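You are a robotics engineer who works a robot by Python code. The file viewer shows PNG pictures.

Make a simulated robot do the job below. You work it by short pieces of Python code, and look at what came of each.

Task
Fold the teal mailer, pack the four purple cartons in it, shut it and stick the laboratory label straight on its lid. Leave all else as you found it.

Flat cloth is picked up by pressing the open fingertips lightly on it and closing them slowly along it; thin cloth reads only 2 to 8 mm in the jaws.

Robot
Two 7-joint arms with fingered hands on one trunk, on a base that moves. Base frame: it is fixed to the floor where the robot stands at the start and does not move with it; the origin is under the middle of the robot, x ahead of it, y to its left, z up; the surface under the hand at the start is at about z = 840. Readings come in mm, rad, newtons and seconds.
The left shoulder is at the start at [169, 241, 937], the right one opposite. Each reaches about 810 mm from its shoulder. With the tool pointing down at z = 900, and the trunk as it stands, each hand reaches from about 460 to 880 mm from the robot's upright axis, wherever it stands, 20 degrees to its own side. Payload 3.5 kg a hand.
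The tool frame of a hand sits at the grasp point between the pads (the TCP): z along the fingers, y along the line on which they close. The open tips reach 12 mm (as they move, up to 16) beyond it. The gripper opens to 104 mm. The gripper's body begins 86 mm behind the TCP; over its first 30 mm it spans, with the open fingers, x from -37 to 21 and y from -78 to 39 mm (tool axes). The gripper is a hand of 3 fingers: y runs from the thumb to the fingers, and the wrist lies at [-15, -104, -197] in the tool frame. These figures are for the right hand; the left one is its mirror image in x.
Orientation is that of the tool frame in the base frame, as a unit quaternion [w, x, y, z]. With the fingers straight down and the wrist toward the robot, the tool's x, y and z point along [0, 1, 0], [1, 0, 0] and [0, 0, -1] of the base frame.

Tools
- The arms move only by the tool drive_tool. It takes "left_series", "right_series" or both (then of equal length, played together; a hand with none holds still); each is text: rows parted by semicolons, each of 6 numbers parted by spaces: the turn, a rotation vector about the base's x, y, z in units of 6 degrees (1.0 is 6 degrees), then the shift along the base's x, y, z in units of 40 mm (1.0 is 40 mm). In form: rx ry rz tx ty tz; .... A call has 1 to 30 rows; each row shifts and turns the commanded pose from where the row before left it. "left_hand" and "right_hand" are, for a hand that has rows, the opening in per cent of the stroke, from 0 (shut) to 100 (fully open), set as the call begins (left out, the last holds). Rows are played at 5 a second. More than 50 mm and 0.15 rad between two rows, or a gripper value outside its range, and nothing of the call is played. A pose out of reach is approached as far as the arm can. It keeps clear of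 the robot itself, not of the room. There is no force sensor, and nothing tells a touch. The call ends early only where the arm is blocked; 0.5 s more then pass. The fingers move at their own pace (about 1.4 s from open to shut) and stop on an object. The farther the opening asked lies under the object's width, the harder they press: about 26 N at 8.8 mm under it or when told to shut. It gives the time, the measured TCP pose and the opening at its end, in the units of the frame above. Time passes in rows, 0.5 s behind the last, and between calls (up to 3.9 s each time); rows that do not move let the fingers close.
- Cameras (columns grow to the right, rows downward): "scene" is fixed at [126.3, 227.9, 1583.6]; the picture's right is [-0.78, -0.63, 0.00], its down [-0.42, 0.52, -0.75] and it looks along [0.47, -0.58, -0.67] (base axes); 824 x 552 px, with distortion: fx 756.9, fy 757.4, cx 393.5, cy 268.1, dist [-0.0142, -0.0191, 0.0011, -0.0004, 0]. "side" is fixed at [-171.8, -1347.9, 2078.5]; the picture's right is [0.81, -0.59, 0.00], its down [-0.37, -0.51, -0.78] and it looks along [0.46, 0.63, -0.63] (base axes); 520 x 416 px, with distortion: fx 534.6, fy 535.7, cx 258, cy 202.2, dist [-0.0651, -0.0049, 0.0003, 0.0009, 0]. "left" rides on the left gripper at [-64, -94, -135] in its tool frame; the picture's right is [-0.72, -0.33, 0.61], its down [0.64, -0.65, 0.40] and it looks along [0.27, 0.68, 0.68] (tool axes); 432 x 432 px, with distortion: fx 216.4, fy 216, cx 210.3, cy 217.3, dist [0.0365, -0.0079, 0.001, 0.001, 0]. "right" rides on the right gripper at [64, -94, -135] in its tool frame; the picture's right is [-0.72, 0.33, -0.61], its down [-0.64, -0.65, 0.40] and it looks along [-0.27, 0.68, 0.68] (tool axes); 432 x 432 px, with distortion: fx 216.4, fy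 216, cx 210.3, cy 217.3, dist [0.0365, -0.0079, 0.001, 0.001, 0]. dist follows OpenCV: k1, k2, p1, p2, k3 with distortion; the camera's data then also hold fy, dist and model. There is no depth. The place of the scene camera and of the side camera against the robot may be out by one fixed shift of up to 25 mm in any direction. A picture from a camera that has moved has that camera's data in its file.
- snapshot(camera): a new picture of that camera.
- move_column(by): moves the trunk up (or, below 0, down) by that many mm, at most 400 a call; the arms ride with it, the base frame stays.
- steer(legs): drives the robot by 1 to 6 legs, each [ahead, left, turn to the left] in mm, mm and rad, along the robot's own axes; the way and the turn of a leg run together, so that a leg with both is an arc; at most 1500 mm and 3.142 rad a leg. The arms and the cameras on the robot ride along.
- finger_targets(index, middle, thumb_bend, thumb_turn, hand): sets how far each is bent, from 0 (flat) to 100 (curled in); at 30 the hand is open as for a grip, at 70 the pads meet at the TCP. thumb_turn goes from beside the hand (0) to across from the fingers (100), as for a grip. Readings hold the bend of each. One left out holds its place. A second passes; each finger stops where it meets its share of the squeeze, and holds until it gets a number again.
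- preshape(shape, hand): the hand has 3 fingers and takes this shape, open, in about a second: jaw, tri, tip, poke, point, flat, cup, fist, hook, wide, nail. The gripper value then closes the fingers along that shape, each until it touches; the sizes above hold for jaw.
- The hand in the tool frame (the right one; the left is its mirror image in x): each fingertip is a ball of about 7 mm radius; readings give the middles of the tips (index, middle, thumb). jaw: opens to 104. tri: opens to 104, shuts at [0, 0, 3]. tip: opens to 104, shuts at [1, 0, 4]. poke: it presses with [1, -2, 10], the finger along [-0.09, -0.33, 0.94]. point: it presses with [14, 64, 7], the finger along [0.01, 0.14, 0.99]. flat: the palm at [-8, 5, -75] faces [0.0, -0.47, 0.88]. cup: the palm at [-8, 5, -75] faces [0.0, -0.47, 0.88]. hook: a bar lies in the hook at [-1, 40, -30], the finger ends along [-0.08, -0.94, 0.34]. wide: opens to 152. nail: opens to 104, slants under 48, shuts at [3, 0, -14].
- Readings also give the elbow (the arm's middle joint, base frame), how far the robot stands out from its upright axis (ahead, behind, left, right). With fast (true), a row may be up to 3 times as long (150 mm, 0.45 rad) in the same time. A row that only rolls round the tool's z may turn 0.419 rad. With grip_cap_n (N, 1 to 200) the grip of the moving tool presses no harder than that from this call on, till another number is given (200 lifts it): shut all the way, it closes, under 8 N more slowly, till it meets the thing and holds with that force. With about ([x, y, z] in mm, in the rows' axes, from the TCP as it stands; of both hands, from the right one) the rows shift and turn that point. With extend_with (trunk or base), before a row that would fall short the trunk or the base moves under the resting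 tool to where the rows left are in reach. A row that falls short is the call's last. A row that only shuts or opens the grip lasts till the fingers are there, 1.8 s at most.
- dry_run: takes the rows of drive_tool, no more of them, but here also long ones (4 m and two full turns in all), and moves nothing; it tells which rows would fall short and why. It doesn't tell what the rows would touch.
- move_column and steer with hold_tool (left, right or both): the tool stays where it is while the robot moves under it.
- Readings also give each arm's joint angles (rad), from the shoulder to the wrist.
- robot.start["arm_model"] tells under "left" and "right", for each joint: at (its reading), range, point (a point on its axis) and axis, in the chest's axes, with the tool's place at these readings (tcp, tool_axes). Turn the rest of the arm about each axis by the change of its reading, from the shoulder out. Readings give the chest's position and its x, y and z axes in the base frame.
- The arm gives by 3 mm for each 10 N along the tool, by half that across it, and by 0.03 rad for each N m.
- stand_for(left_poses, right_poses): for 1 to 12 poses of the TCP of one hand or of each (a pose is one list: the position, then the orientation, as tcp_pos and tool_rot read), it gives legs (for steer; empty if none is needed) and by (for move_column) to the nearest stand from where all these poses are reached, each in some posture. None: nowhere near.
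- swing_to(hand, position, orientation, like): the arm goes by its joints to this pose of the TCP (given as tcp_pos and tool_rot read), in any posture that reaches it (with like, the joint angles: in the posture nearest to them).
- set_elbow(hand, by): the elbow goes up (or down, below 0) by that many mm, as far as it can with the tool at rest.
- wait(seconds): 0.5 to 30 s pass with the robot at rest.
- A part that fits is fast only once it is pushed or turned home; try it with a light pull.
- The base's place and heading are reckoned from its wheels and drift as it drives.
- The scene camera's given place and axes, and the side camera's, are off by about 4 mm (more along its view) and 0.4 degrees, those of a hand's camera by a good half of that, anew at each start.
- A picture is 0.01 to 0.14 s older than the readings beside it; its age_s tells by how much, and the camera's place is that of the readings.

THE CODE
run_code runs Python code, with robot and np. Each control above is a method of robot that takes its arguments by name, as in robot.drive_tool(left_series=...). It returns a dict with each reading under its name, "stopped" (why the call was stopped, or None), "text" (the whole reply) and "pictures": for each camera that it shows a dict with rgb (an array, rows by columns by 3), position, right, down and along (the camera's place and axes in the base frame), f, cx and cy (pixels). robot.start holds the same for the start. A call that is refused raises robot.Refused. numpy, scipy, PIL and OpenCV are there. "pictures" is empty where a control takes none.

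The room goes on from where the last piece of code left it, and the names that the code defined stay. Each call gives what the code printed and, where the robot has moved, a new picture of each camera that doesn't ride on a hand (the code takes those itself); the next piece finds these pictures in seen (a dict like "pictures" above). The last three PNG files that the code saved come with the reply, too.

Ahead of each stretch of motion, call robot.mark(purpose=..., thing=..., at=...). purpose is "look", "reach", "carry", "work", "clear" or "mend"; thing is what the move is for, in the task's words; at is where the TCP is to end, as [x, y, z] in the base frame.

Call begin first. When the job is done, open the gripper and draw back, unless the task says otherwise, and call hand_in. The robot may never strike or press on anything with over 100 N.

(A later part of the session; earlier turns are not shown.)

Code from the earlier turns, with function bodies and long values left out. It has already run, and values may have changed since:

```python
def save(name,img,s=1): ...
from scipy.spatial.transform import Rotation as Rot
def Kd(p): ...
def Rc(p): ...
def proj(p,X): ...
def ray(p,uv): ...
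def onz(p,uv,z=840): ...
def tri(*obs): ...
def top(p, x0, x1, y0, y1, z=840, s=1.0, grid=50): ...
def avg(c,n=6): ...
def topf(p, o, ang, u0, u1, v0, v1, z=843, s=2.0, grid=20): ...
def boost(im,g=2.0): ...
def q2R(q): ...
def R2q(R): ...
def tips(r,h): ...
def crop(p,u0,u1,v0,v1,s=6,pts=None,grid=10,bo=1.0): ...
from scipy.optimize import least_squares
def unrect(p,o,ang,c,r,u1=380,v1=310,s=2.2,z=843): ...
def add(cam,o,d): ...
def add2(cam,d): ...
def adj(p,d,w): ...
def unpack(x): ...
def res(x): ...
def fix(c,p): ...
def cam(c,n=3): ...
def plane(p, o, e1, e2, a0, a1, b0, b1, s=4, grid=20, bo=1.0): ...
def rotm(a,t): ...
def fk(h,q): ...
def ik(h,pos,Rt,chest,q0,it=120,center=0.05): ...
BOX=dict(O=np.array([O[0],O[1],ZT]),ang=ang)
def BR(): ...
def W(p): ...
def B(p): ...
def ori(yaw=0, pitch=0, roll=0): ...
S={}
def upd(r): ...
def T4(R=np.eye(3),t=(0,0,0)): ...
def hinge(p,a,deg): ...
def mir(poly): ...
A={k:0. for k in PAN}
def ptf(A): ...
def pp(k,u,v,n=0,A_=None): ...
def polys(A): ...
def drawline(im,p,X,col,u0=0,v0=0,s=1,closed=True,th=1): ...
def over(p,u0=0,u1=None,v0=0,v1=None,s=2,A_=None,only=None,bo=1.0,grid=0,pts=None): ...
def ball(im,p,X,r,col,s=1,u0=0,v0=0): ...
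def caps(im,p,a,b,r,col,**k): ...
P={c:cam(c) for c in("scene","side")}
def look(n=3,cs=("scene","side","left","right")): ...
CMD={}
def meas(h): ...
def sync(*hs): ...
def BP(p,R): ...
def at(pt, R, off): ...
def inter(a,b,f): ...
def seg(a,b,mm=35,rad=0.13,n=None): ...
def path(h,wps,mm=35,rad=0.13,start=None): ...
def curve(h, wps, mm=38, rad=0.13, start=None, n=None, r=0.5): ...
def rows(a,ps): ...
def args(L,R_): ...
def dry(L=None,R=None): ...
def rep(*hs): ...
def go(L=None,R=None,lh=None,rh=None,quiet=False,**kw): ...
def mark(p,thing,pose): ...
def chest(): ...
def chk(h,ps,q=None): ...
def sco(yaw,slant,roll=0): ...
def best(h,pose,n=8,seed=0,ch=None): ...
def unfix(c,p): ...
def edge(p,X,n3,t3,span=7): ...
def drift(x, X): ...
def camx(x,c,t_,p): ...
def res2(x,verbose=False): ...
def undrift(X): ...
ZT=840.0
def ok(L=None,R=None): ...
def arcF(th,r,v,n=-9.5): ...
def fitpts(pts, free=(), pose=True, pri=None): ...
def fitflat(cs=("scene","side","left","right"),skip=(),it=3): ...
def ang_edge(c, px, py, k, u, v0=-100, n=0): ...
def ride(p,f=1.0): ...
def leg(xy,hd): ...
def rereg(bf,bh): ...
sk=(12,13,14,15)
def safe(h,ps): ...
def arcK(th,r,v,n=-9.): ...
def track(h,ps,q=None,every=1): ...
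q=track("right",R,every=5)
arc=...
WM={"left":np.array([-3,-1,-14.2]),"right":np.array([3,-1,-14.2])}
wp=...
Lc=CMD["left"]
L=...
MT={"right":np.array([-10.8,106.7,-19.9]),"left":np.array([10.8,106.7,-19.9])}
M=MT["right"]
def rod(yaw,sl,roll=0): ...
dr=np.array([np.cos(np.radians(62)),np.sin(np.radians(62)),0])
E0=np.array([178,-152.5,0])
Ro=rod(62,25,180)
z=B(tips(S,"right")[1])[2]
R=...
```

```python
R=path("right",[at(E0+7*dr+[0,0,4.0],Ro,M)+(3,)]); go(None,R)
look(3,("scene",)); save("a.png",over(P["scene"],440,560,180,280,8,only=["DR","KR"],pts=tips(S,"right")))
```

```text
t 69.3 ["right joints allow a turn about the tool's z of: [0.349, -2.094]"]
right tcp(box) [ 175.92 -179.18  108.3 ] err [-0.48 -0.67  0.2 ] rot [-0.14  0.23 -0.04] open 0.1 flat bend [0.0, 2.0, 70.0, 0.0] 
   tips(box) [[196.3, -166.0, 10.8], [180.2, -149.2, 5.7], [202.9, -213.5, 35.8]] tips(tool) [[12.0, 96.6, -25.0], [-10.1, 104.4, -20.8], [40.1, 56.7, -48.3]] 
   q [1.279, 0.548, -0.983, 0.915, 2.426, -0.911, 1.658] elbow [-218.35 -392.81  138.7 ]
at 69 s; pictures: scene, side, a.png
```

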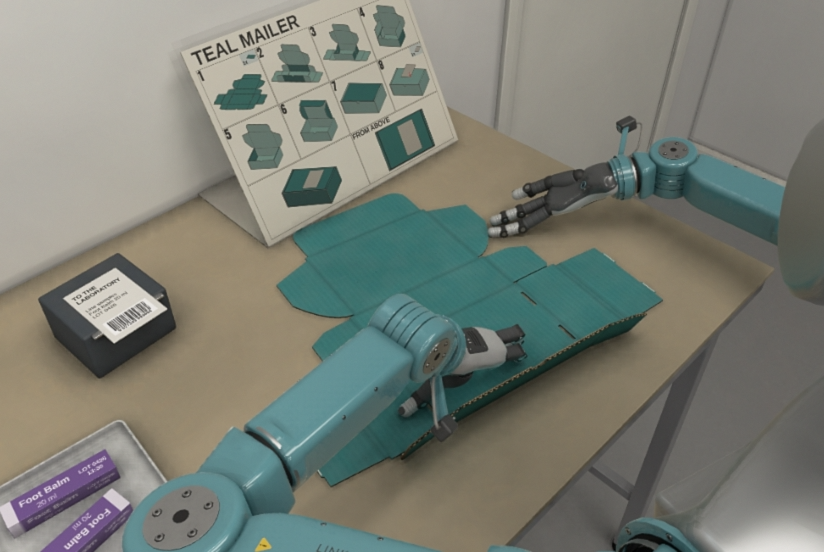

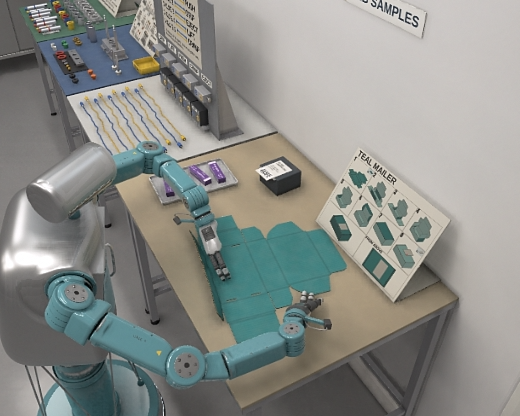

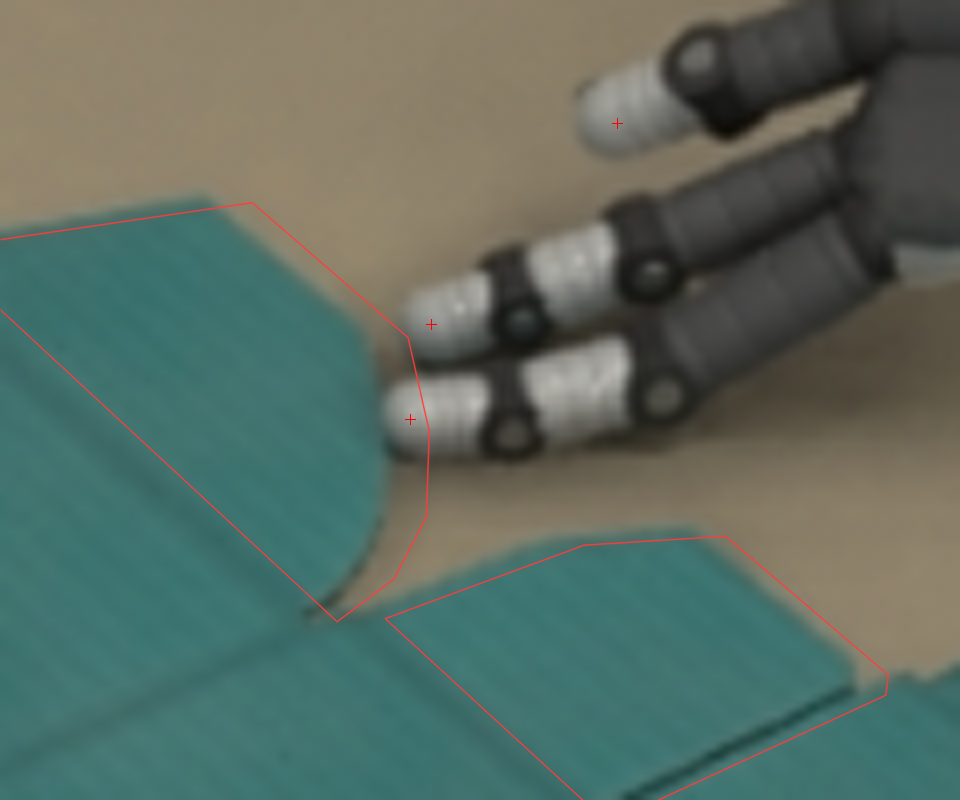

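```python
R=path("right",[at(E0+8*dr+[0,0,10],Ro,M)+(3,),at(E0+11*dr+[0,0,20],Ro,M)+(4,)]); go(None,R)
look(3); fitflat(skip=sk+(0,1,2,3,4,5,6)); save("a.png",over(P["scene"],440,560,180,280,8,only=["DR","KR"],pts=tips(S,"right")))
```

```text
t 71.0 ["right joints allow a turn about the tool's z of: [0.349, -2.269]"]
right tcp(box) [ 177.94 -174.42  125.1 ] err [-0.35  0.55  1.  ] rot [ 0.15 -0.05  0.01] open 0.1 flat bend [0.0, 0.0, 70.0, 0.0] 
   tips(box) [[198.7, -160.7, 27.7], [183.0, -142.4, 20.0], [205.3, -208.3, 52.6]] tips(tool) [[12.0, 96.6, -25.0], [-10.5, 107.5, -20.7], [40.1, 56.7, -48.3]] 
   q [1.3, 0.552, -0.983, 0.941, 2.414, -0.897, 1.695] elbow [-217.64 -393.61  143.3 ]
box [ 441.17 -360.47] -18.04 47 0.27
at 71 s; pictures: scene, side, a.png
```

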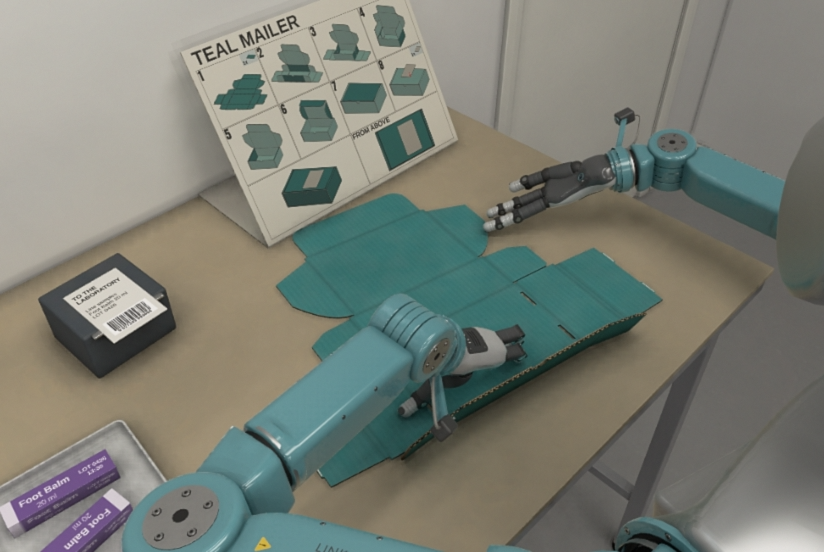

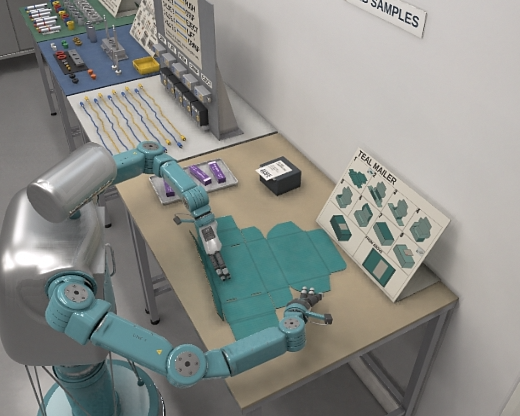

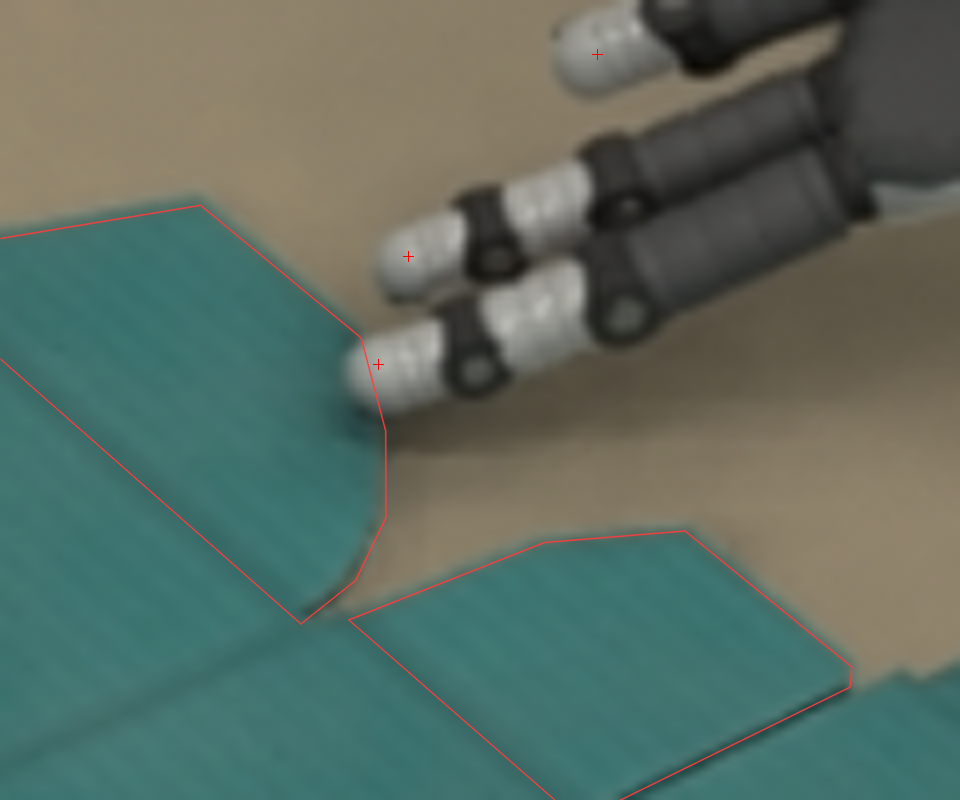

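```python
IT={"left":np.array([-6.4,82,-14.6]),"right":np.array([6.4,82,-14.6])}
R=path("right",[at((158,-190,20),rod(70,24,180),M)+(18,),at((156,-192,11),rod(74,22,180),M)+(10,)])
Lo=ori(-90,-7,15); Lc=CMD["left"]
L=path("left",[(Lc[0]+[0,0,16],Lc[1]),at((-62,-15,48),Lo,IT["left"])+(22,),at(arcF(66,62,-10,13),Lo,IT["left"])+(18,)])
L+=[L[-1]]*max(0,len(R)-len(L))
L+=[at(arcF(th,r_,-10,9),Lo,IT["left"]) for th,r_ in((62,59),(55,55),(48,51),(41,48),(35,46),(30,45))]
mark("work","teal mailer: tip the blank up by its front wall",L[-1]); go(L,R); look(2)
```

```text
t 72.5 ['right hand out of reach, approached as far as the arm can: row 5 (row 5: the arm is stretched; short by 6.0 mm and 0.035 rad)', "left joints allow a turn about the tool's z of: [3.316, -2.443]", "right joints allow a turn about the tool's z of: [0.0, 0.0]"]
left tcp(box) [-64.01  68.41  57.3 ] err [35.12 -4.76 28.69] rot [-0.45 -0.05 -0.38] open 151.3 wide bend [14.0, 16.0, 0.0, 100.0] 
   tips(box) [[-71.1, -16.1, 59.8], [-55.7, -15.8, 63.6], [-69.9, 150.3, 81.0]] tips(tool) [[-5.8, 83.5, -13.7], [10.0, 83.2, -13.4], [0.1, -84.1, -15.0]] 
   q [1.684, 0.799, -1.426, 2.176, 1.349, -1.11, -0.138] elbow [-158.15  422.98  238.  ]
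right tcp(box) [ 156.43 -223.79  122.  ] err [0.   5.9  8.65] rot [-1.19  0.63 -2.84] open 0.1 flat bend [0.0, 0.0, 70.0, 0.0] 
   tips(box) [[175.3, -204.4, 25.2], [155.8, -188.2, 18.7], [189.2, -251.0, 48.9]] tips(tool) [[12.0, 96.6, -25.0], [-11.7, 106.7, -20.2], [40.1, 56.7, -48.3]] 
   q [1.485, 0.34, -0.929, 0.211, 2.428, -1.492, 1.4] elbow [-181.6  -334.52  186.3 ]
at 72 s; pictures: scene, side
```

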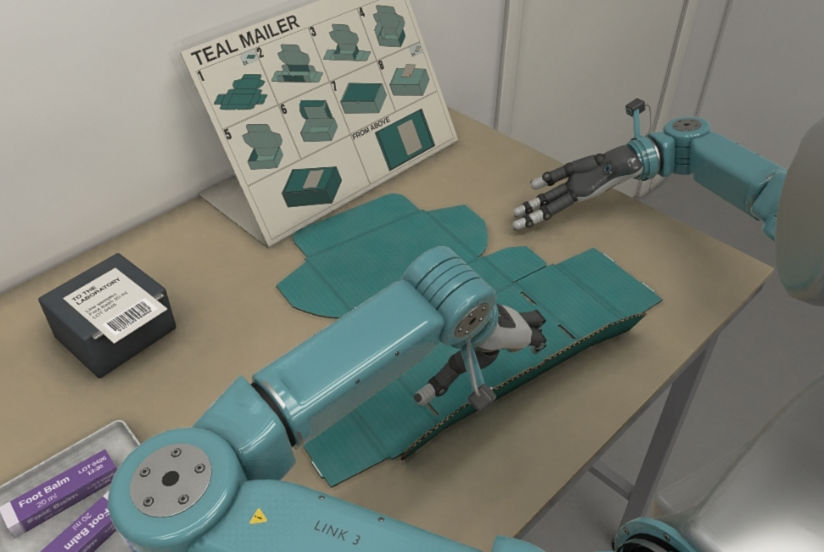

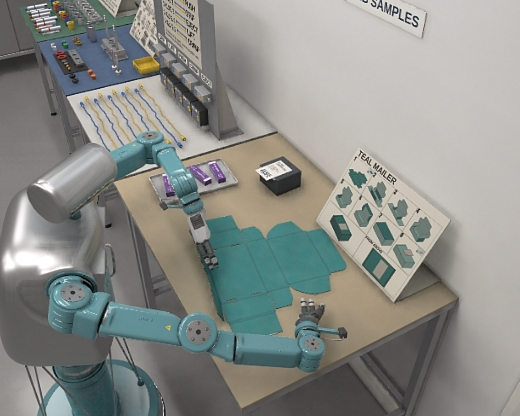

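```python
_go=go
def go(L=None,R=None,**kw):
    L=safe("left",L) if L else None; R=safe("right",R) if R else None
    if not ok(L,R): raise Exception("dry run short")
    r=_go(L,R,**kw)
    if r["stopped"] or "out of reach" in r["text"]: sync(*[h for h,x_ in(("left",L),("right",R)) if x_]); print("SYNCED")
    return r
sync()
R=path("right",[at((158,-178,12),rod(65,22,180),M)+(6,)])
L=path("left",[at(arcF(66,62,-10,12),Lo,IT["left"])],12)+[at(arcF(th,r_,-10,9),Lo,IT["left"]) for th,r_ in((62,59),(55,55),(48,51),(41,48),(35,46),(30,45))]
go(L,R); look(2)
save("a.png",over(P["scene"],250,700,170,500,2,only=["DR","KR","base","F"]))
```

```text
t 74.5 ["left joints allow a turn about the tool's z of: [3.491, -0.698]", "right joints allow a turn about the tool's z of: [0.175, -2.094]"]
left tcp(box) [-99.61  73.43  28.5 ] err [-0.49  0.26 -0.11] rot [-0.51 -0.19  0.19] open 151.7 wide bend [14.0, 16.0, 0.0, 100.0] 
   tips(box) [[-105.0, -11.3, 32.2], [-90.5, -10.7, 34.9], [-106.4, 155.3, 52.1]] tips(tool) [[-4.7, 83.6, -14.6], [10.0, 83.2, -13.4], [0.1, -84.1, -15.0]] 
   q [1.609, 0.84, -1.464, 2.314, 1.199, -1.096, -0.014] elbow [-170.26  432.4   223.4 ]
right tcp(box) [ 153.25 -216.3   113.1 ] err [ 0.73 -1.01 -1.25] rot [-0.13 -0.15  0.04] open 0.1 flat bend [0.0, 0.0, 70.0, 0.0] 
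   tips(box) [[175.6, -197.4, 17.0], [158.0, -179.1, 10.5], [184.1, -245.6, 40.0]] tips(tool) [[12.0, 96.6, -25.0], [-11.7, 106.7, -20.2], [40.1, 56.7, -48.3]] 
   q [1.264, 0.545, -0.876, 0.789, 2.443, -1.133, 1.56] elbow [-228.15 -386.29  138.2 ]
at 75 s; pictures: scene, side, a.png
```

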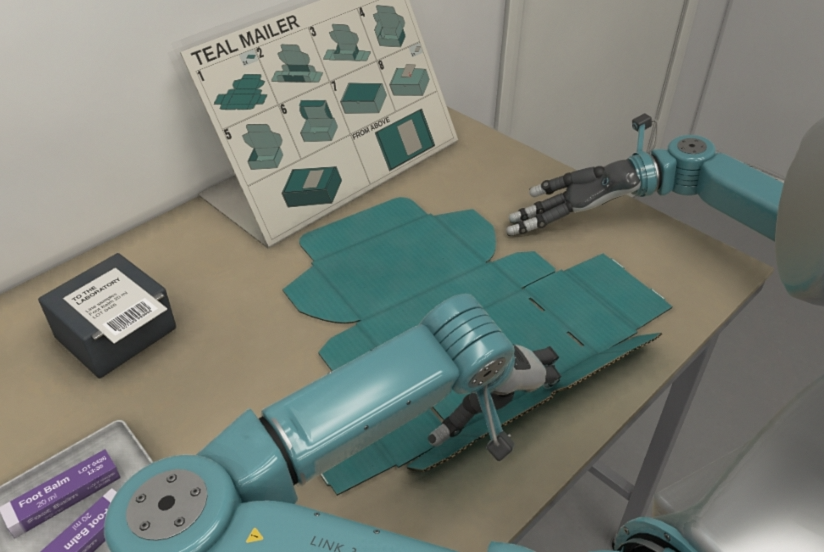

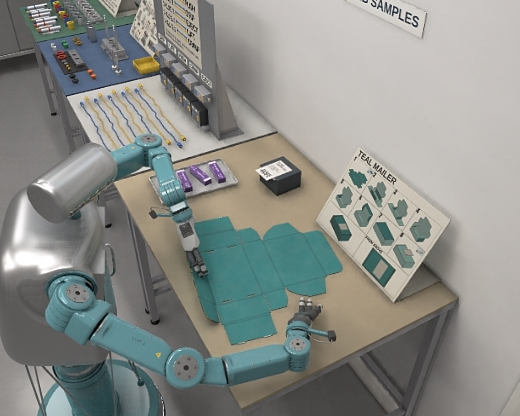

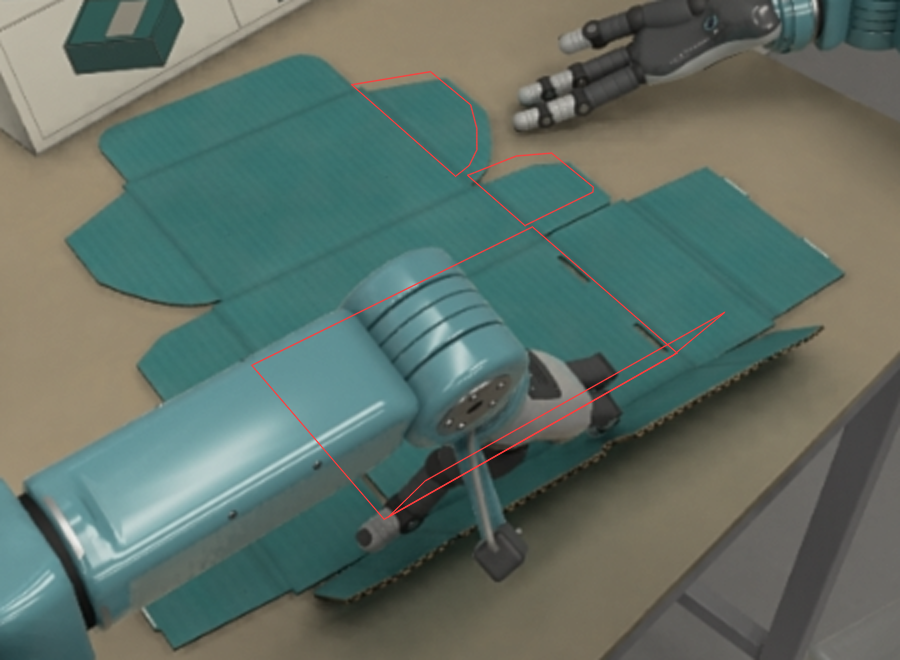

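```python
BOX["O"]=W([-14,-3,0]); fitflat(("scene","side"),skip=sk); ti=B(tips(S,"left")[0]); print(ti)
th0=np.degrees(np.arctan2(ti[2]-1,-72-ti[0])-np.arcsin(9/np.hypot(ti[2]-1,72+ti[0]))); r0_=np.sqrt((ti[2]-1)**2+(72+ti[0])**2-81); print(th0,r0_)
L=[at(arcF(th,r0_-dr_,ti[1],9),Lo,IT["left"]) for th,dr_ in((th0-7,1),(th0-14,1.5),(th0-21,2),(th0-27,2))]
go(L,None); look(2)
save("a.png",over(P["scene"],250,700,170,500,2,only=["DR","KR","base","tuck","IR"]))
```

```text
box [ 426.77 -357.38] -18.58 148 0.17
[-90.24 -10.65  32.17]
45.23278627729683 34.975451091506635
t 75.7 ["left joints allow a turn about the tool's z of: [3.491, -0.524]"]
left tcp(box) [-92.74  73.24  17.1 ] err [ 0.41  0.72 -0.08] rot [-0.34  0.09  0.07] open 151.7 wide bend [15.0, 16.0, 0.0, 100.0] 
   tips(box) [[-101.1, -9.0, 19.7], [-83.8, -10.9, 23.2], [-99.2, 155.0, 40.9]] tips(tool) [[-7.6, 81.1, -14.2], [10.0, 83.2, -13.4], [0.1, -84.1, -15.0]] 
   q [1.58, 0.838, -1.482, 2.33, 1.157, -1.087, -0.005] elbow [-161.7   433.02  214.7 ]
at 76 s; pictures: scene, side, a.png
```

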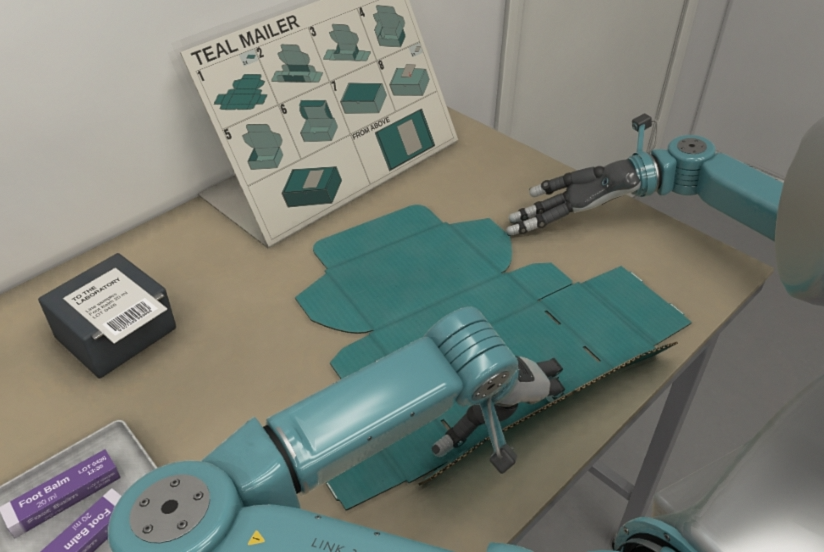

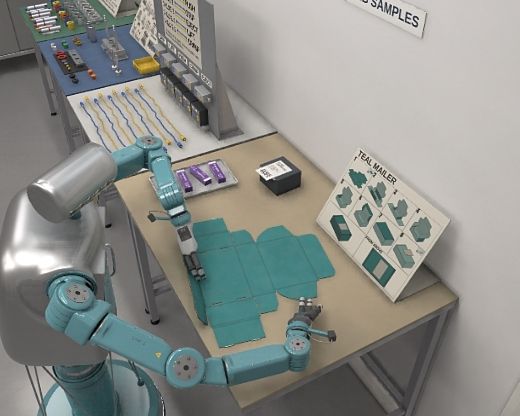

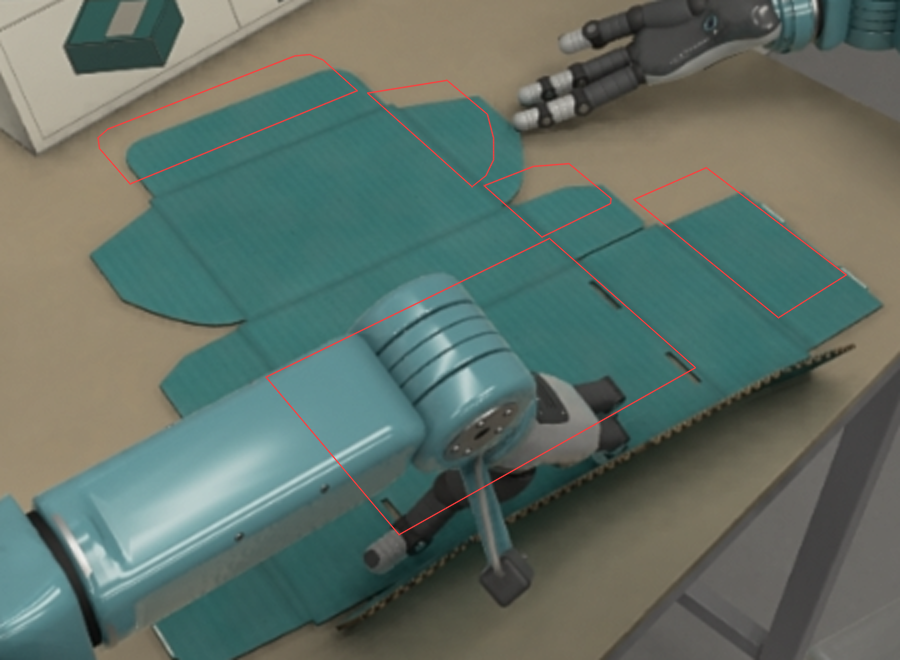

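```python
BOX["O"]=W([-28,-3,0]); fitflat(("scene","side"),skip=sk); fitflat(skip=sk)
print(ang_edge("scene",250+740/2,170+402/2,"F",-143,-90))
A["F"]=64
def wallpose(th,r,v,yaw=0): 
    return at(arcF(th,r,v,0),rotm([0,1,0],-np.radians(90-th))@ori(yaw,0),[0,0,3])
Lc=CMD["left"]
L1=path("left",[(Lc[0]+BR()@[14,0,30],Lc[1])],20)
L=L1+curve("left",[BP((-75,50,95),ori(-60,8,10)),BP((-105,10,105),ori(-15,20)),wallpose(66,92,0)],start=L1[-1],rad=.145)
mark("reach","teal mailer: front wall",L[-1]); go(L,None)
upd(robot.preshape(shape="jaw",hand="left")); look(2); fitflat(skip=sk)
save("a.png",over(P["left"],100,432,60,432,2.4,only=["F","base"],pts=tips(S,"left")))
```

```text
box [ 400.41 -348.99] -20.09 143 0.15
box [ 400.67 -348.95] -20.08 206 0.25
[ 57.3 -76.1]
left hand would fall short: row 6, 7, 8, 9, 10, 11, 12, 13 (row 6: joint 4 at its end (1 is at the shoulder); short by 4.0 mm and 0.052 rad; the last pose is in reach with the trunk moved by 200.0 mm; with extend_with the robot looks for a place from which the rows are in reach)
Traceback (most recent call last):
  File "code47", line 10, in <module>
    mark("reach","teal mailer: front wall",L[-1]); go(L,None)
                                                   ~~^^^^^^^^
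  File "code45", line 5, in go
    if not ok(L,R): raise Exception("dry run short")
                    ^^^^^^^^^^^^^^^^^^^^^^^^^^^^^^^^
Exception: dry run short
at 76 s; pictures: scene, side
```

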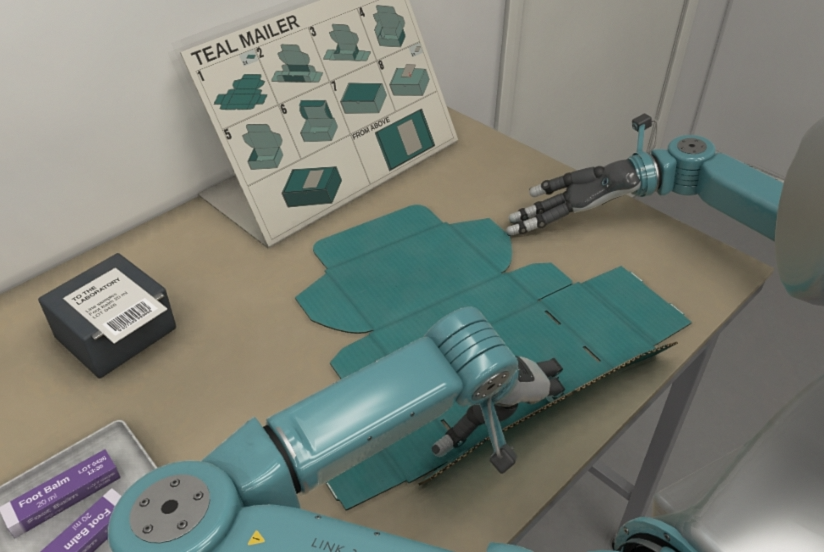

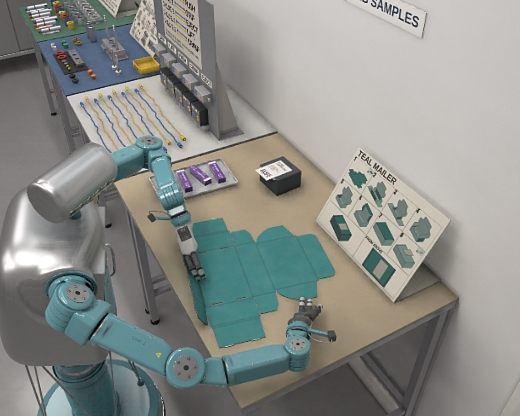

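```python
L1=path("left",[(Lc[0]+BR()@[22,-6,30],Lc[1])],20)
L=L1+curve("left",[BP((-20,20,90),ori(-65,0,5)),BP((-45,-5,112),ori(-20,8)),wallpose(76,98,0,-4)],start=L1[-1],rad=.145)
mark("reach","teal mailer: front wall",L[-1]); go(L,None)
upd(robot.preshape(shape="jaw",hand="left")); look(2); fitflat(skip=sk)
save("a.png",over(P["left"],100,432,60,432,2.4,only=["F","base"],pts=tips(S,"left")))
```

```text
t 79.3 ["left joints allow a turn about the tool's z of: [0.175, -0.698]"]
left tcp(box) [-96.52   1.39  98.5 ] err [-0.08  1.39 -0.5 ] rot [-0.09 -0.04  0.14] open 151.3 wide bend [14.0, 16.0, 0.0, 100.0] 
   tips(box) [[-20.4, -10.6, 132.1], [-18.6, 5.8, 131.8], [-181.6, 7.1, 92.7]] tips(tool) [[-6.5, 82.6, -14.1], [10.0, 83.2, -13.4], [0.1, -84.1, -15.0]] 
   q [1.932, 0.173, -1.641, 2.447, 0.916, -2.004, 2.145] elbow [-73.58 243.27 300.7 ]
box [ 400.25 -348.76] -20.04 224 0.25
at 80 s; pictures: scene, side, a.png
```

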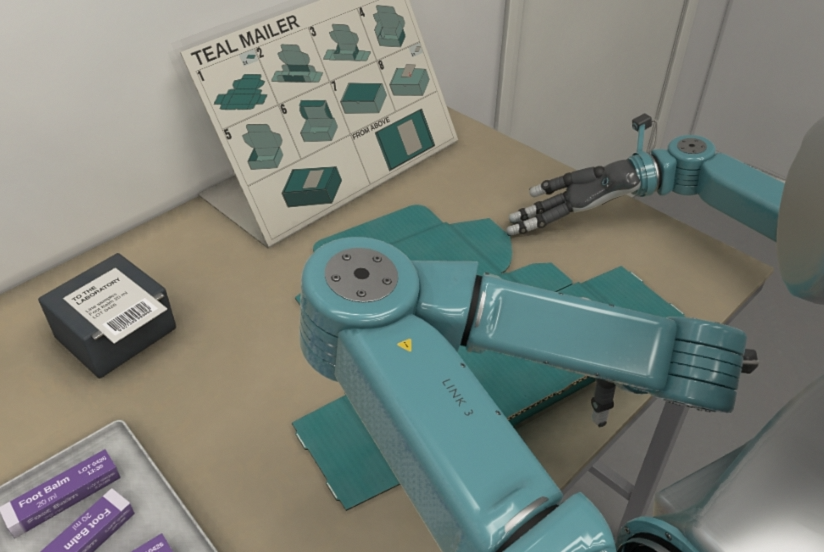

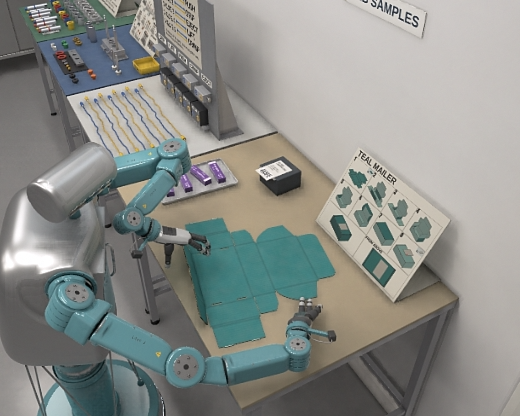

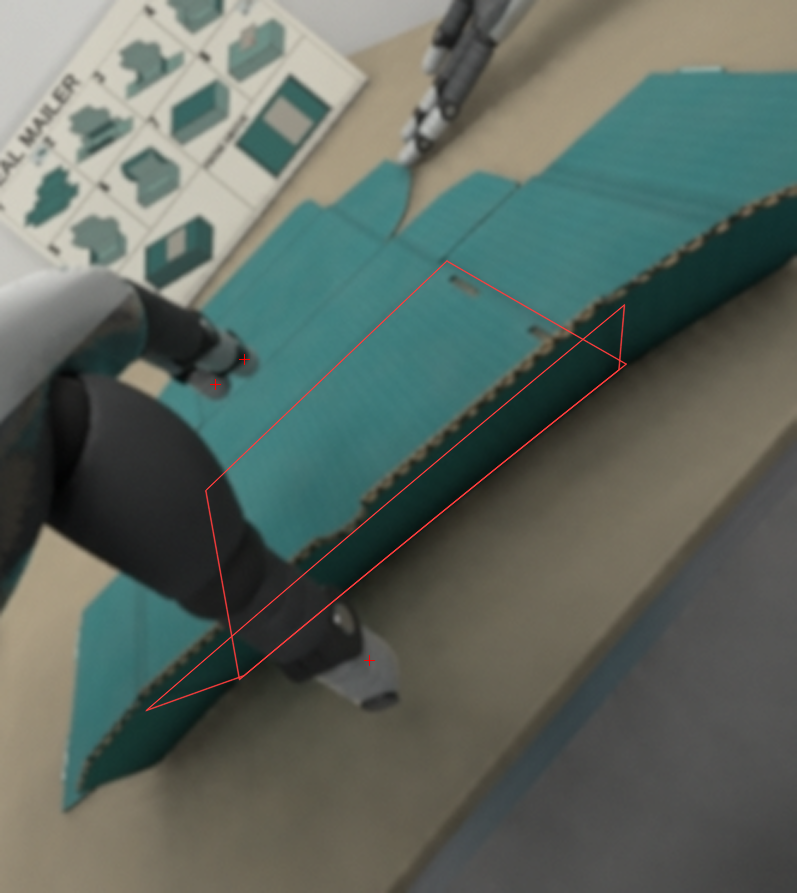

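```python
print(ang_edge("left",100+470/2.4,60+410/2.4,"F",-143,-50),ang_edge("left",100+170/2.4,60+672/2.4,"F",-143,90)); A["F"]=72
G=wallpose(73,47,0,-4)
Ld=path("left",[G],20)
for pt,yw,du,H in((20,-4,35,150),(25,-8,40,150),(28,-12,45,150),(32,-15,50,150)):
    up=curve("left",[at((-80,0,110),ori(yw*.7,17+(pt-17)*.6),[0,0,3]),at((-86+du,0,46+H),ori(yw,pt),[0,0,3])],start=G,mm=22)
    if ok(Ld+up,None): print("ok",pt,yw); break
q=track("left",Ld+up,every=3)
```

```text
[ 68.2 -59.4] [67.5 96. ]
left hand would fall short: row 2, 3 (row 2: the arm would meet the robot's body; short by 7.0 mm and 0.0 rad; another posture of the arm reaches the last pose; with extend_with the robot looks for a place from which the rows are in reach)
left hand would fall short: row 2, 3 (row 2: the arm would meet the robot's body; short by 7.0 mm and 0.0 rad; another posture of the arm reaches the last pose; with extend_with the robot looks for a place from which the rows are in reach)
left hand would fall short: row 2, 3 (row 2: the arm would meet the robot's body; short by 7.0 mm and 0.0 rad; another posture of the arm reaches the last pose; with extend_with the robot looks for a place from which the rows are in reach)
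left hand would fall short: row 2, 3, 4 (row 2: the arm would meet the robot's body; short by 7.0 mm and 0.0 rad; another posture of the arm reaches the last pose; with extend_with the robot looks for a place from which the rows are in reach)
0 0 0.00 mg0.07 [ 2.09  0.13 -1.82  2.44  0.94 -1.84  2.29] el [-84. 231. 343.] wr [-244.   23.  246.]
3 0 0.00 mg0.05 [ 2.11  0.09 -1.95  2.46  0.81 -1.83  2.37] el [-85. 220. 345.] wr [-248.   30.  219.]
6 8 0.02 mg0.00 [ 2.23  0.19 -1.87  2.51  0.77 -1.8   2.26] el [-97. 251. 380.] wr [-243.   46.  257.]
9 1 0.00 mg0.00 [ 2.27  0.34 -1.76  2.51  0.74 -1.72  2.04] el [-106.  296.  389.] wr [-227.   61.  297.]
10 0 0.00 mg0.02 [ 2.27  0.39 -1.71  2.5   0.74 -1.69  1.96] el [-109.  310.  388.] wr [-220.   65.  311.]
at 80 s; pictures: scene, side
```

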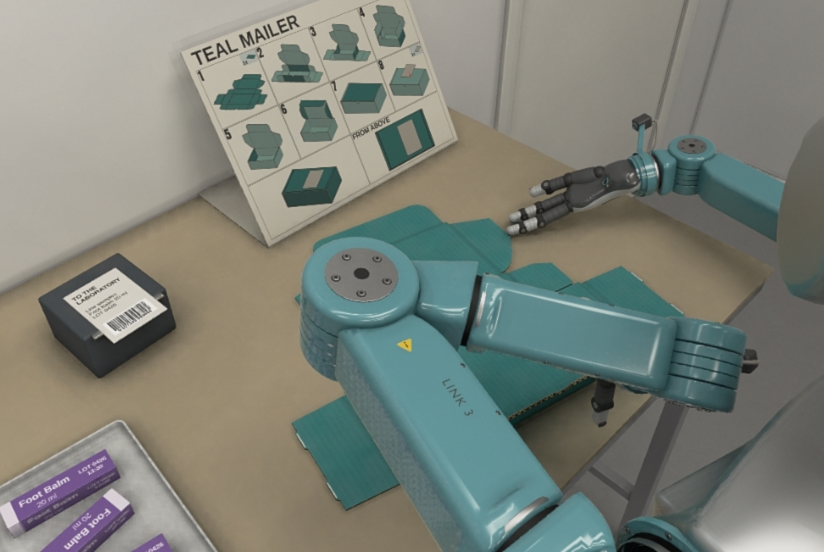

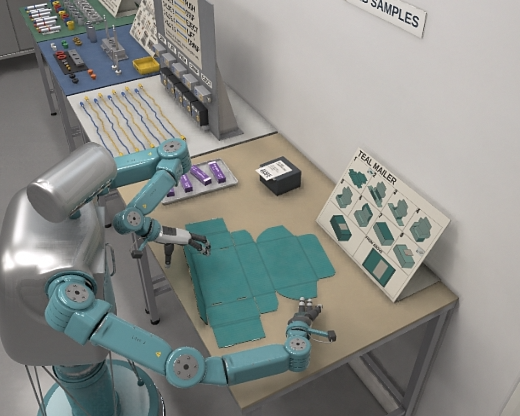

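```python
A["F"]=68; found=False
for p0 in(11,8,4):
  G=at((-85,0,47),ori(-4,p0),[0,0,3]); Ld=path("left",[G],20)
  for pt,yw,du,H in((14,-4,35,150),(20,-8,40,150),(25,-12,45,150)):
    up=curve("left",[at((-76,0,110),ori(yw*.7,p0+(pt-p0)*.5),[0,0,3]),at((-85+du,0,47+H),ori(yw,pt),[0,0,3])],start=G,mm=22)
    if "short" not in robot.dry_run(**args(Ld+up,None))["text"]: print("ok",p0,pt,yw); found=True; break
  if found: break
if found:
    mark("reach","teal mailer: front wall",G); go(Ld,None,lh=45,quiet=True); go([G],None,lh=0,grip_cap_n=18)
    look(2,("left","scene")); save("a.png",crop(P["left"],100,432,60,432,2,grid=0))
```

```text
ok 11 14 -4
t 84.0 ["left joints allow a turn about the tool's z of: [1.571, -0.873]"]
left tcp(box) [-84.77   1.71  49.6 ] err [ 0.81  1.67 -0.34] rot [-0.01 -0.11  0.43] open 0.0 jaw bend [70.0, 72.0, 67.0, 100.0] 
   tips(box) [[-83.0, -7.7, 46.2], [-81.6, 12.5, 48.2], [-95.0, -0.2, 45.1]] tips(tool) [[-9.3, 1.6, 3.8], [11.0, 2.2, 1.9], [-2.5, -10.8, 2.5]] 
   q [1.958, 0.192, -1.833, 2.405, 0.841, -1.819, 2.215] elbow [-73.62 249.86 299.5 ]
at 84 s; pictures: scene, side, a.png
```

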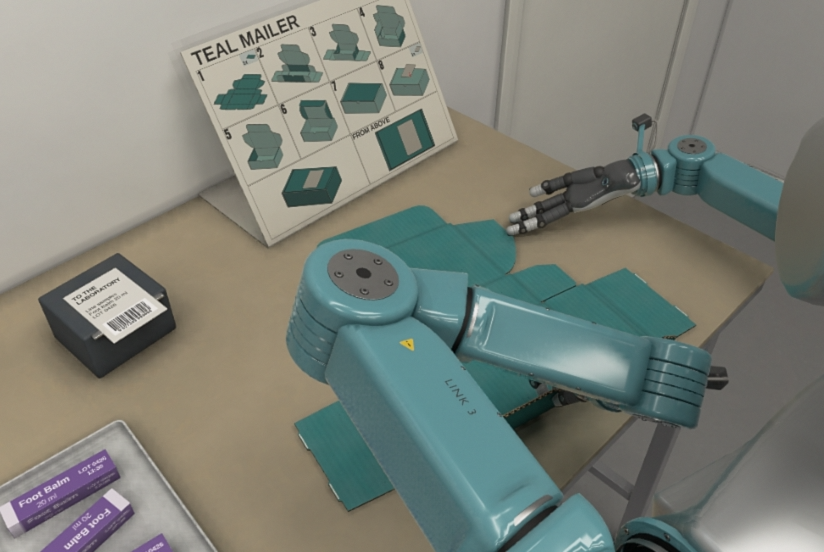

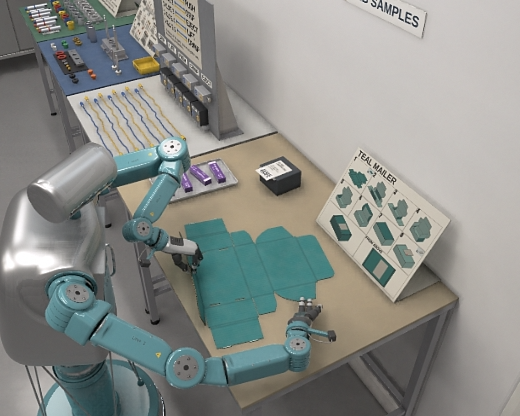

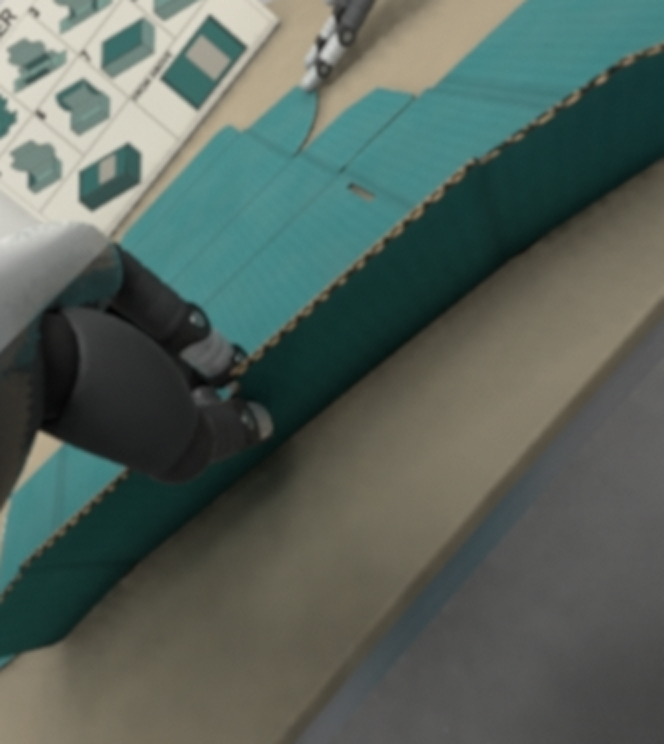

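```python
fitflat(("scene","side"),skip=sk)
R=path("right",[at((160,-190,11),rod(72,22,180),M)],14)
mark("carry","teal mailer: lift its front to get under the lid",up[-1])
go(up,R); look(2)
save("a.png",crop(P["right"],0,432,60,432,2,grid=0))
save("b.png",crop(P["side"],160,360,170,370,4,grid=0))
```

```text
box [ 397.59 -349.8 ] -19.98 125 0.5
t 86.1 ["left joints allow a turn about the tool's z of: [4.538, -2.094]", "right joints allow a turn about the tool's z of: [0.349, -2.443]"]
left tcp(box) [-49.32   3.99 199.9 ] err [-0.74  2.   -0.01] rot [ 0.11 -0.34  0.12] open 0.0 jaw bend [71.0, 71.0, 67.0, 100.0] 
   tips(box) [[-48.6, -3.0, 196.5], [-43.7, 14.2, 198.0], [-58.4, 4.2, 194.8]] tips(tool) [[-6.9, 0.3, 3.6], [10.6, 4.3, 3.1], [-0.4, -10.1, 2.7]] 
   q [2.344, 0.323, -1.593, 2.279, 1.234, -1.682, 1.939] elbow [-116.16  294.01  410.6 ]
right tcp(box) [ 159.11 -228.9   113.4 ] err [-0.   -1.22  0.05] rot [ 0.19 -0.13 -0.1 ] open 0.1 flat bend [0.0, 0.0, 70.0, 0.0] 
   tips(box) [[179.0, -207.0, 17.4], [159.4, -190.9, 11.0], [193.2, -253.9, 40.1]] tips(tool) [[12.0, 96.6, -25.0], [-11.7, 106.7, -20.2], [40.1, 56.7, -48.3]] 
   q [1.178, 0.679, -0.841, 0.956, 2.475, -1.208, 1.574] elbow [-203.56 -422.81  130.1 ]
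at 86 s; pictures: scene, side, a.png, b.png
```

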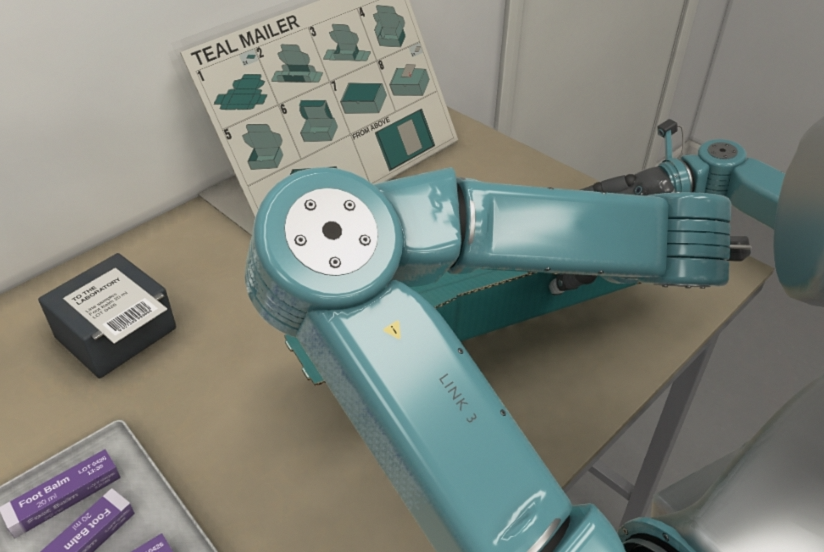

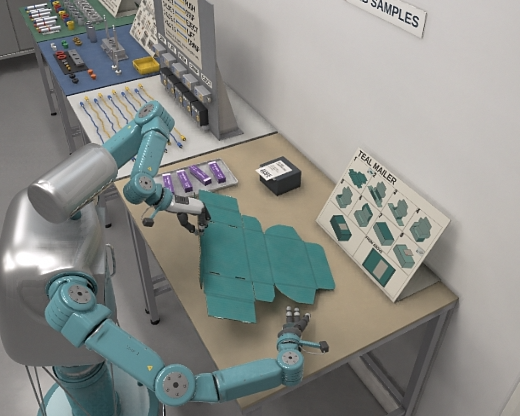

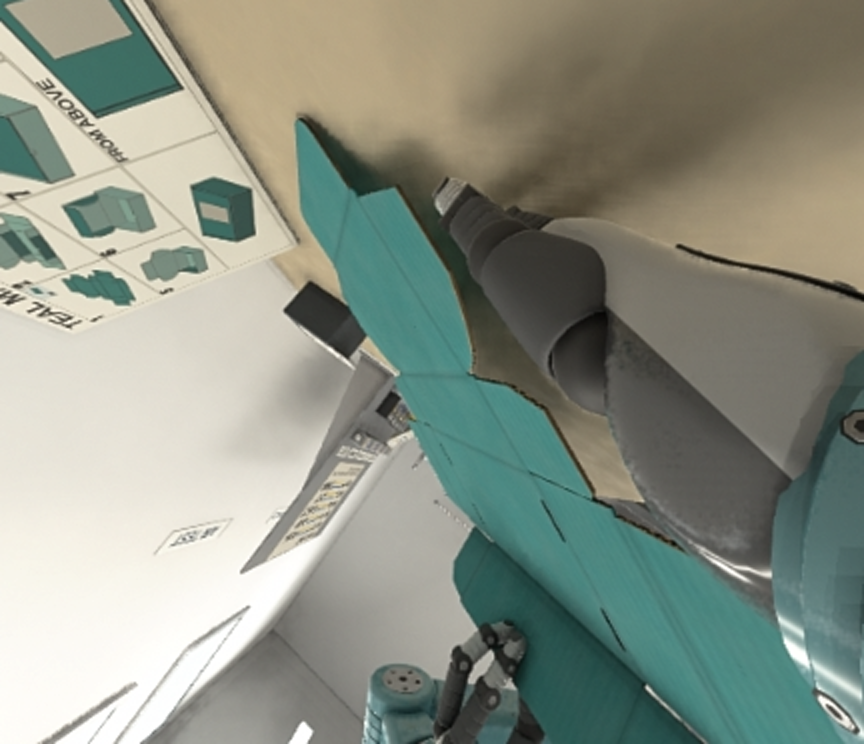

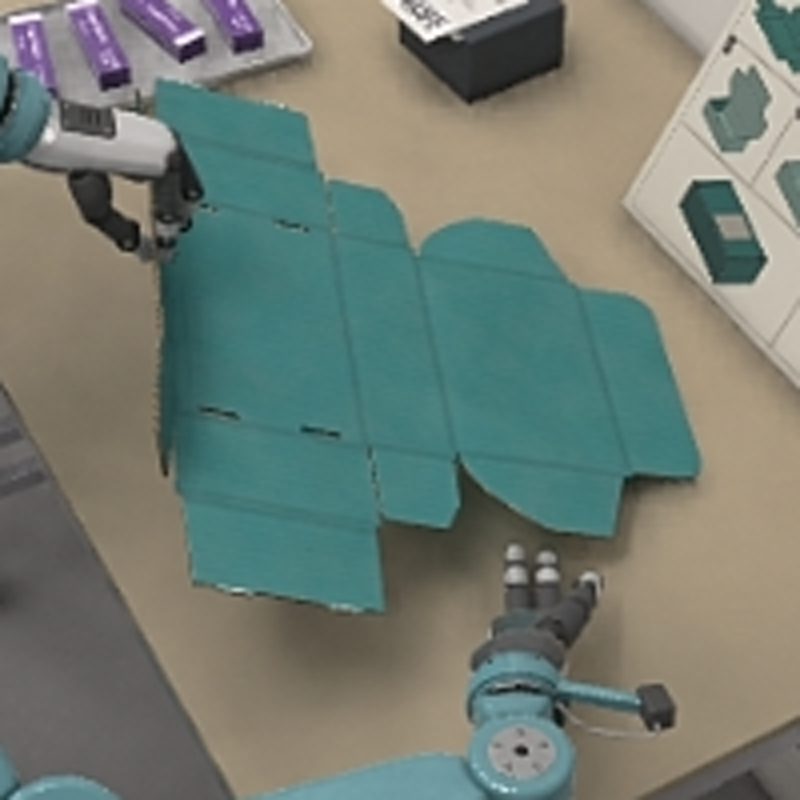

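```python
def fit6(pts,free,z0):
    def f(z):
        A2=dict(A);A2.update(zip(free,z[6:]));Tm=ptf(A2);Rb=Rot.from_euler("ZYX",z[3:6],degrees=True).as_matrix();r=[]
        for c,k,u,v,px,py in pts: r.append(proj(P[c],W(Rb@(Tm[k]@[u,v,0,1])[:3]+z[:3]))-[px,py])
        r.append((z[6:]-z0[6:])*.1); return np.concatenate(r)
    s=least_squares(f,z0); print(s.x.round(1),np.abs(s.fun).max()); z=s.x
    A2=dict(A);A2.update(zip(free,z[6:]));Rb=Rot.from_euler("ZYX",z[3:6],degrees=True).as_matrix()
    return lambda k,u,v: Rb@pp(k,u,v,0,A2)+z[:3]
sd=lambda x_,y_:(160+x_/4-.5,170+y_/4-.5); rc=lambda x_,y_:(x_/2-.5,60+y_/2-.5)
pts=[("side","K",143,-108,*sd(460,455)),("side","K",143,108,*sd(418,257)),("side","base",38.5,-111,*sd(320,432)),("side","base",-38.5,-111,*sd(219,412)),("side","base",38.5,111,*sd(291,225)),("side","DR",256,-168,*sd(613,535)),("side","lid",284,-106,*sd(626,474)),("side","IR",67,-264,*sd(384,610)),("side","IL",-67,264,*sd(156,80)),
("right","K",143,-108,*rc(472,374)),("right","DR",256,-168,*rc(400,187)),("right","lid",284,-106,*rc(355,195)),("right","base",38.5,-111,*rc(553,520)),("right","base",-38.5,-111,*rc(612,628))]
fa=fit6(pts,["K","lid","tuck","OR","OL"],np.array([10,0,110,0,25,0,5,3,0,0,0.]))
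for k,u,v in(("K",143,-108),("lid",175,-85),("DR",180,-154),("DR",205,-168),("KR",126,-182),("KR",138,-158),("tuck",349,-85),("tuck",349,85),("F",-119,0)): print(k,u,v,fa(k,u,v))
```

```text
[ 17.5  -4.8 120.5  -8.9  23.   -0.1   0.4   3.9   0.   -1.5  -2.5] 2.4382506512075963
K 143 -108 [ 131.47 -132.     66.27]
lid 175 -85 [ 164.96 -113.96   55.96]
DR 180 -154 [ 159.02 -182.87   54.51]
DR 205 -168 [ 180.26 -200.37   46.53]
KR 126 -182 [ 104.58 -202.69   72.98]
KR 138 -158 [ 119.22 -180.69   68.31]
tuck 349 -85 [ 327.79 -139.46    0.17]
tuck 349 85 [353.96  28.52  -0.22]
F -119 0 [-46.77   5.38 196.59]
at 86 s; pictures: none, as the robot has not moved
```

```python
apexW=W(fa("K",143,-108))
BOX.update(O=np.array([386.,-352,ZT]),ang=np.radians(-29)); print("apex",B(apexW),"tip",B(tips(S,"right")[1]))
R=curve("right",[at((163,-165,10),rod(86,18,186),M),at((163,-88,10),rod(90,17,188),M)],mm=18)
mark("reach","teal mailer: under the lid",R[-1]); go(None,R)
Lg=at((-91,0,45),ori(0,12),[0,0,3])
L=curve("left",[at((-72,0,120),ori(1,12),[0,0,3]),at((-88,0,62),ori(0,11),[0,0,3]),Lg],mm=20)
mark("carry","teal mailer: set its front down",Lg); go(L,None); look(2)
save("b.png",over(P["side"],160,360,170,370,4,A_={"F":68,"K":15}))
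```

```text
apex [ 159.61 -102.22   66.27] tip [ 196.39 -155.98   11.02]
t 87.6 ["right joints allow a turn about the tool's z of: [0.349, -2.443]"]
right tcp(box) [ 184.99 -134.48  105.3 ] err [-0.03 -0.91 -1.32] rot [-0.09  0.02 -0.25] open 0.1 flat bend [0.0, 0.0, 70.0, 0.0] 
   tips(box) [[186.0, -100.0, 10.9], [162.2, -89.2, 8.6], [214.5, -143.2, 26.5]] tips(tool) [[12.0, 96.6, -25.0], [-11.7, 106.7, -20.2], [40.1, 56.7, -48.3]] 
   q [1.145, 0.541, -0.799, 0.925, 2.454, -1.26, 1.665] elbow [-114.29 -408.07  112.5 ]
t 89.9 ["left joints allow a turn about the tool's z of: [0.0, 0.0]"]
left tcp(box) [-92.05   2.49  50.  ] err [-0.42  2.49  2.07] rot [-0.19 -0.03  0.26] open 0.0 jaw bend [71.0, 72.0, 67.0, 100.0] 
   tips(box) [[-89.1, -1.7, 46.9], [-90.9, 12.6, 49.2], [-102.9, 1.3, 45.3]] tips(tool) [[-4.2, 2.2, 3.7], [10.1, 1.0, 1.0], [-1.1, -11.6, 2.3]] 
   q [2.079, 0.175, -1.916, 2.506, 0.836, -1.735, 2.297] elbow [-107.84  240.13  330.8 ]
at 90 s; pictures: scene, side, b.png
```

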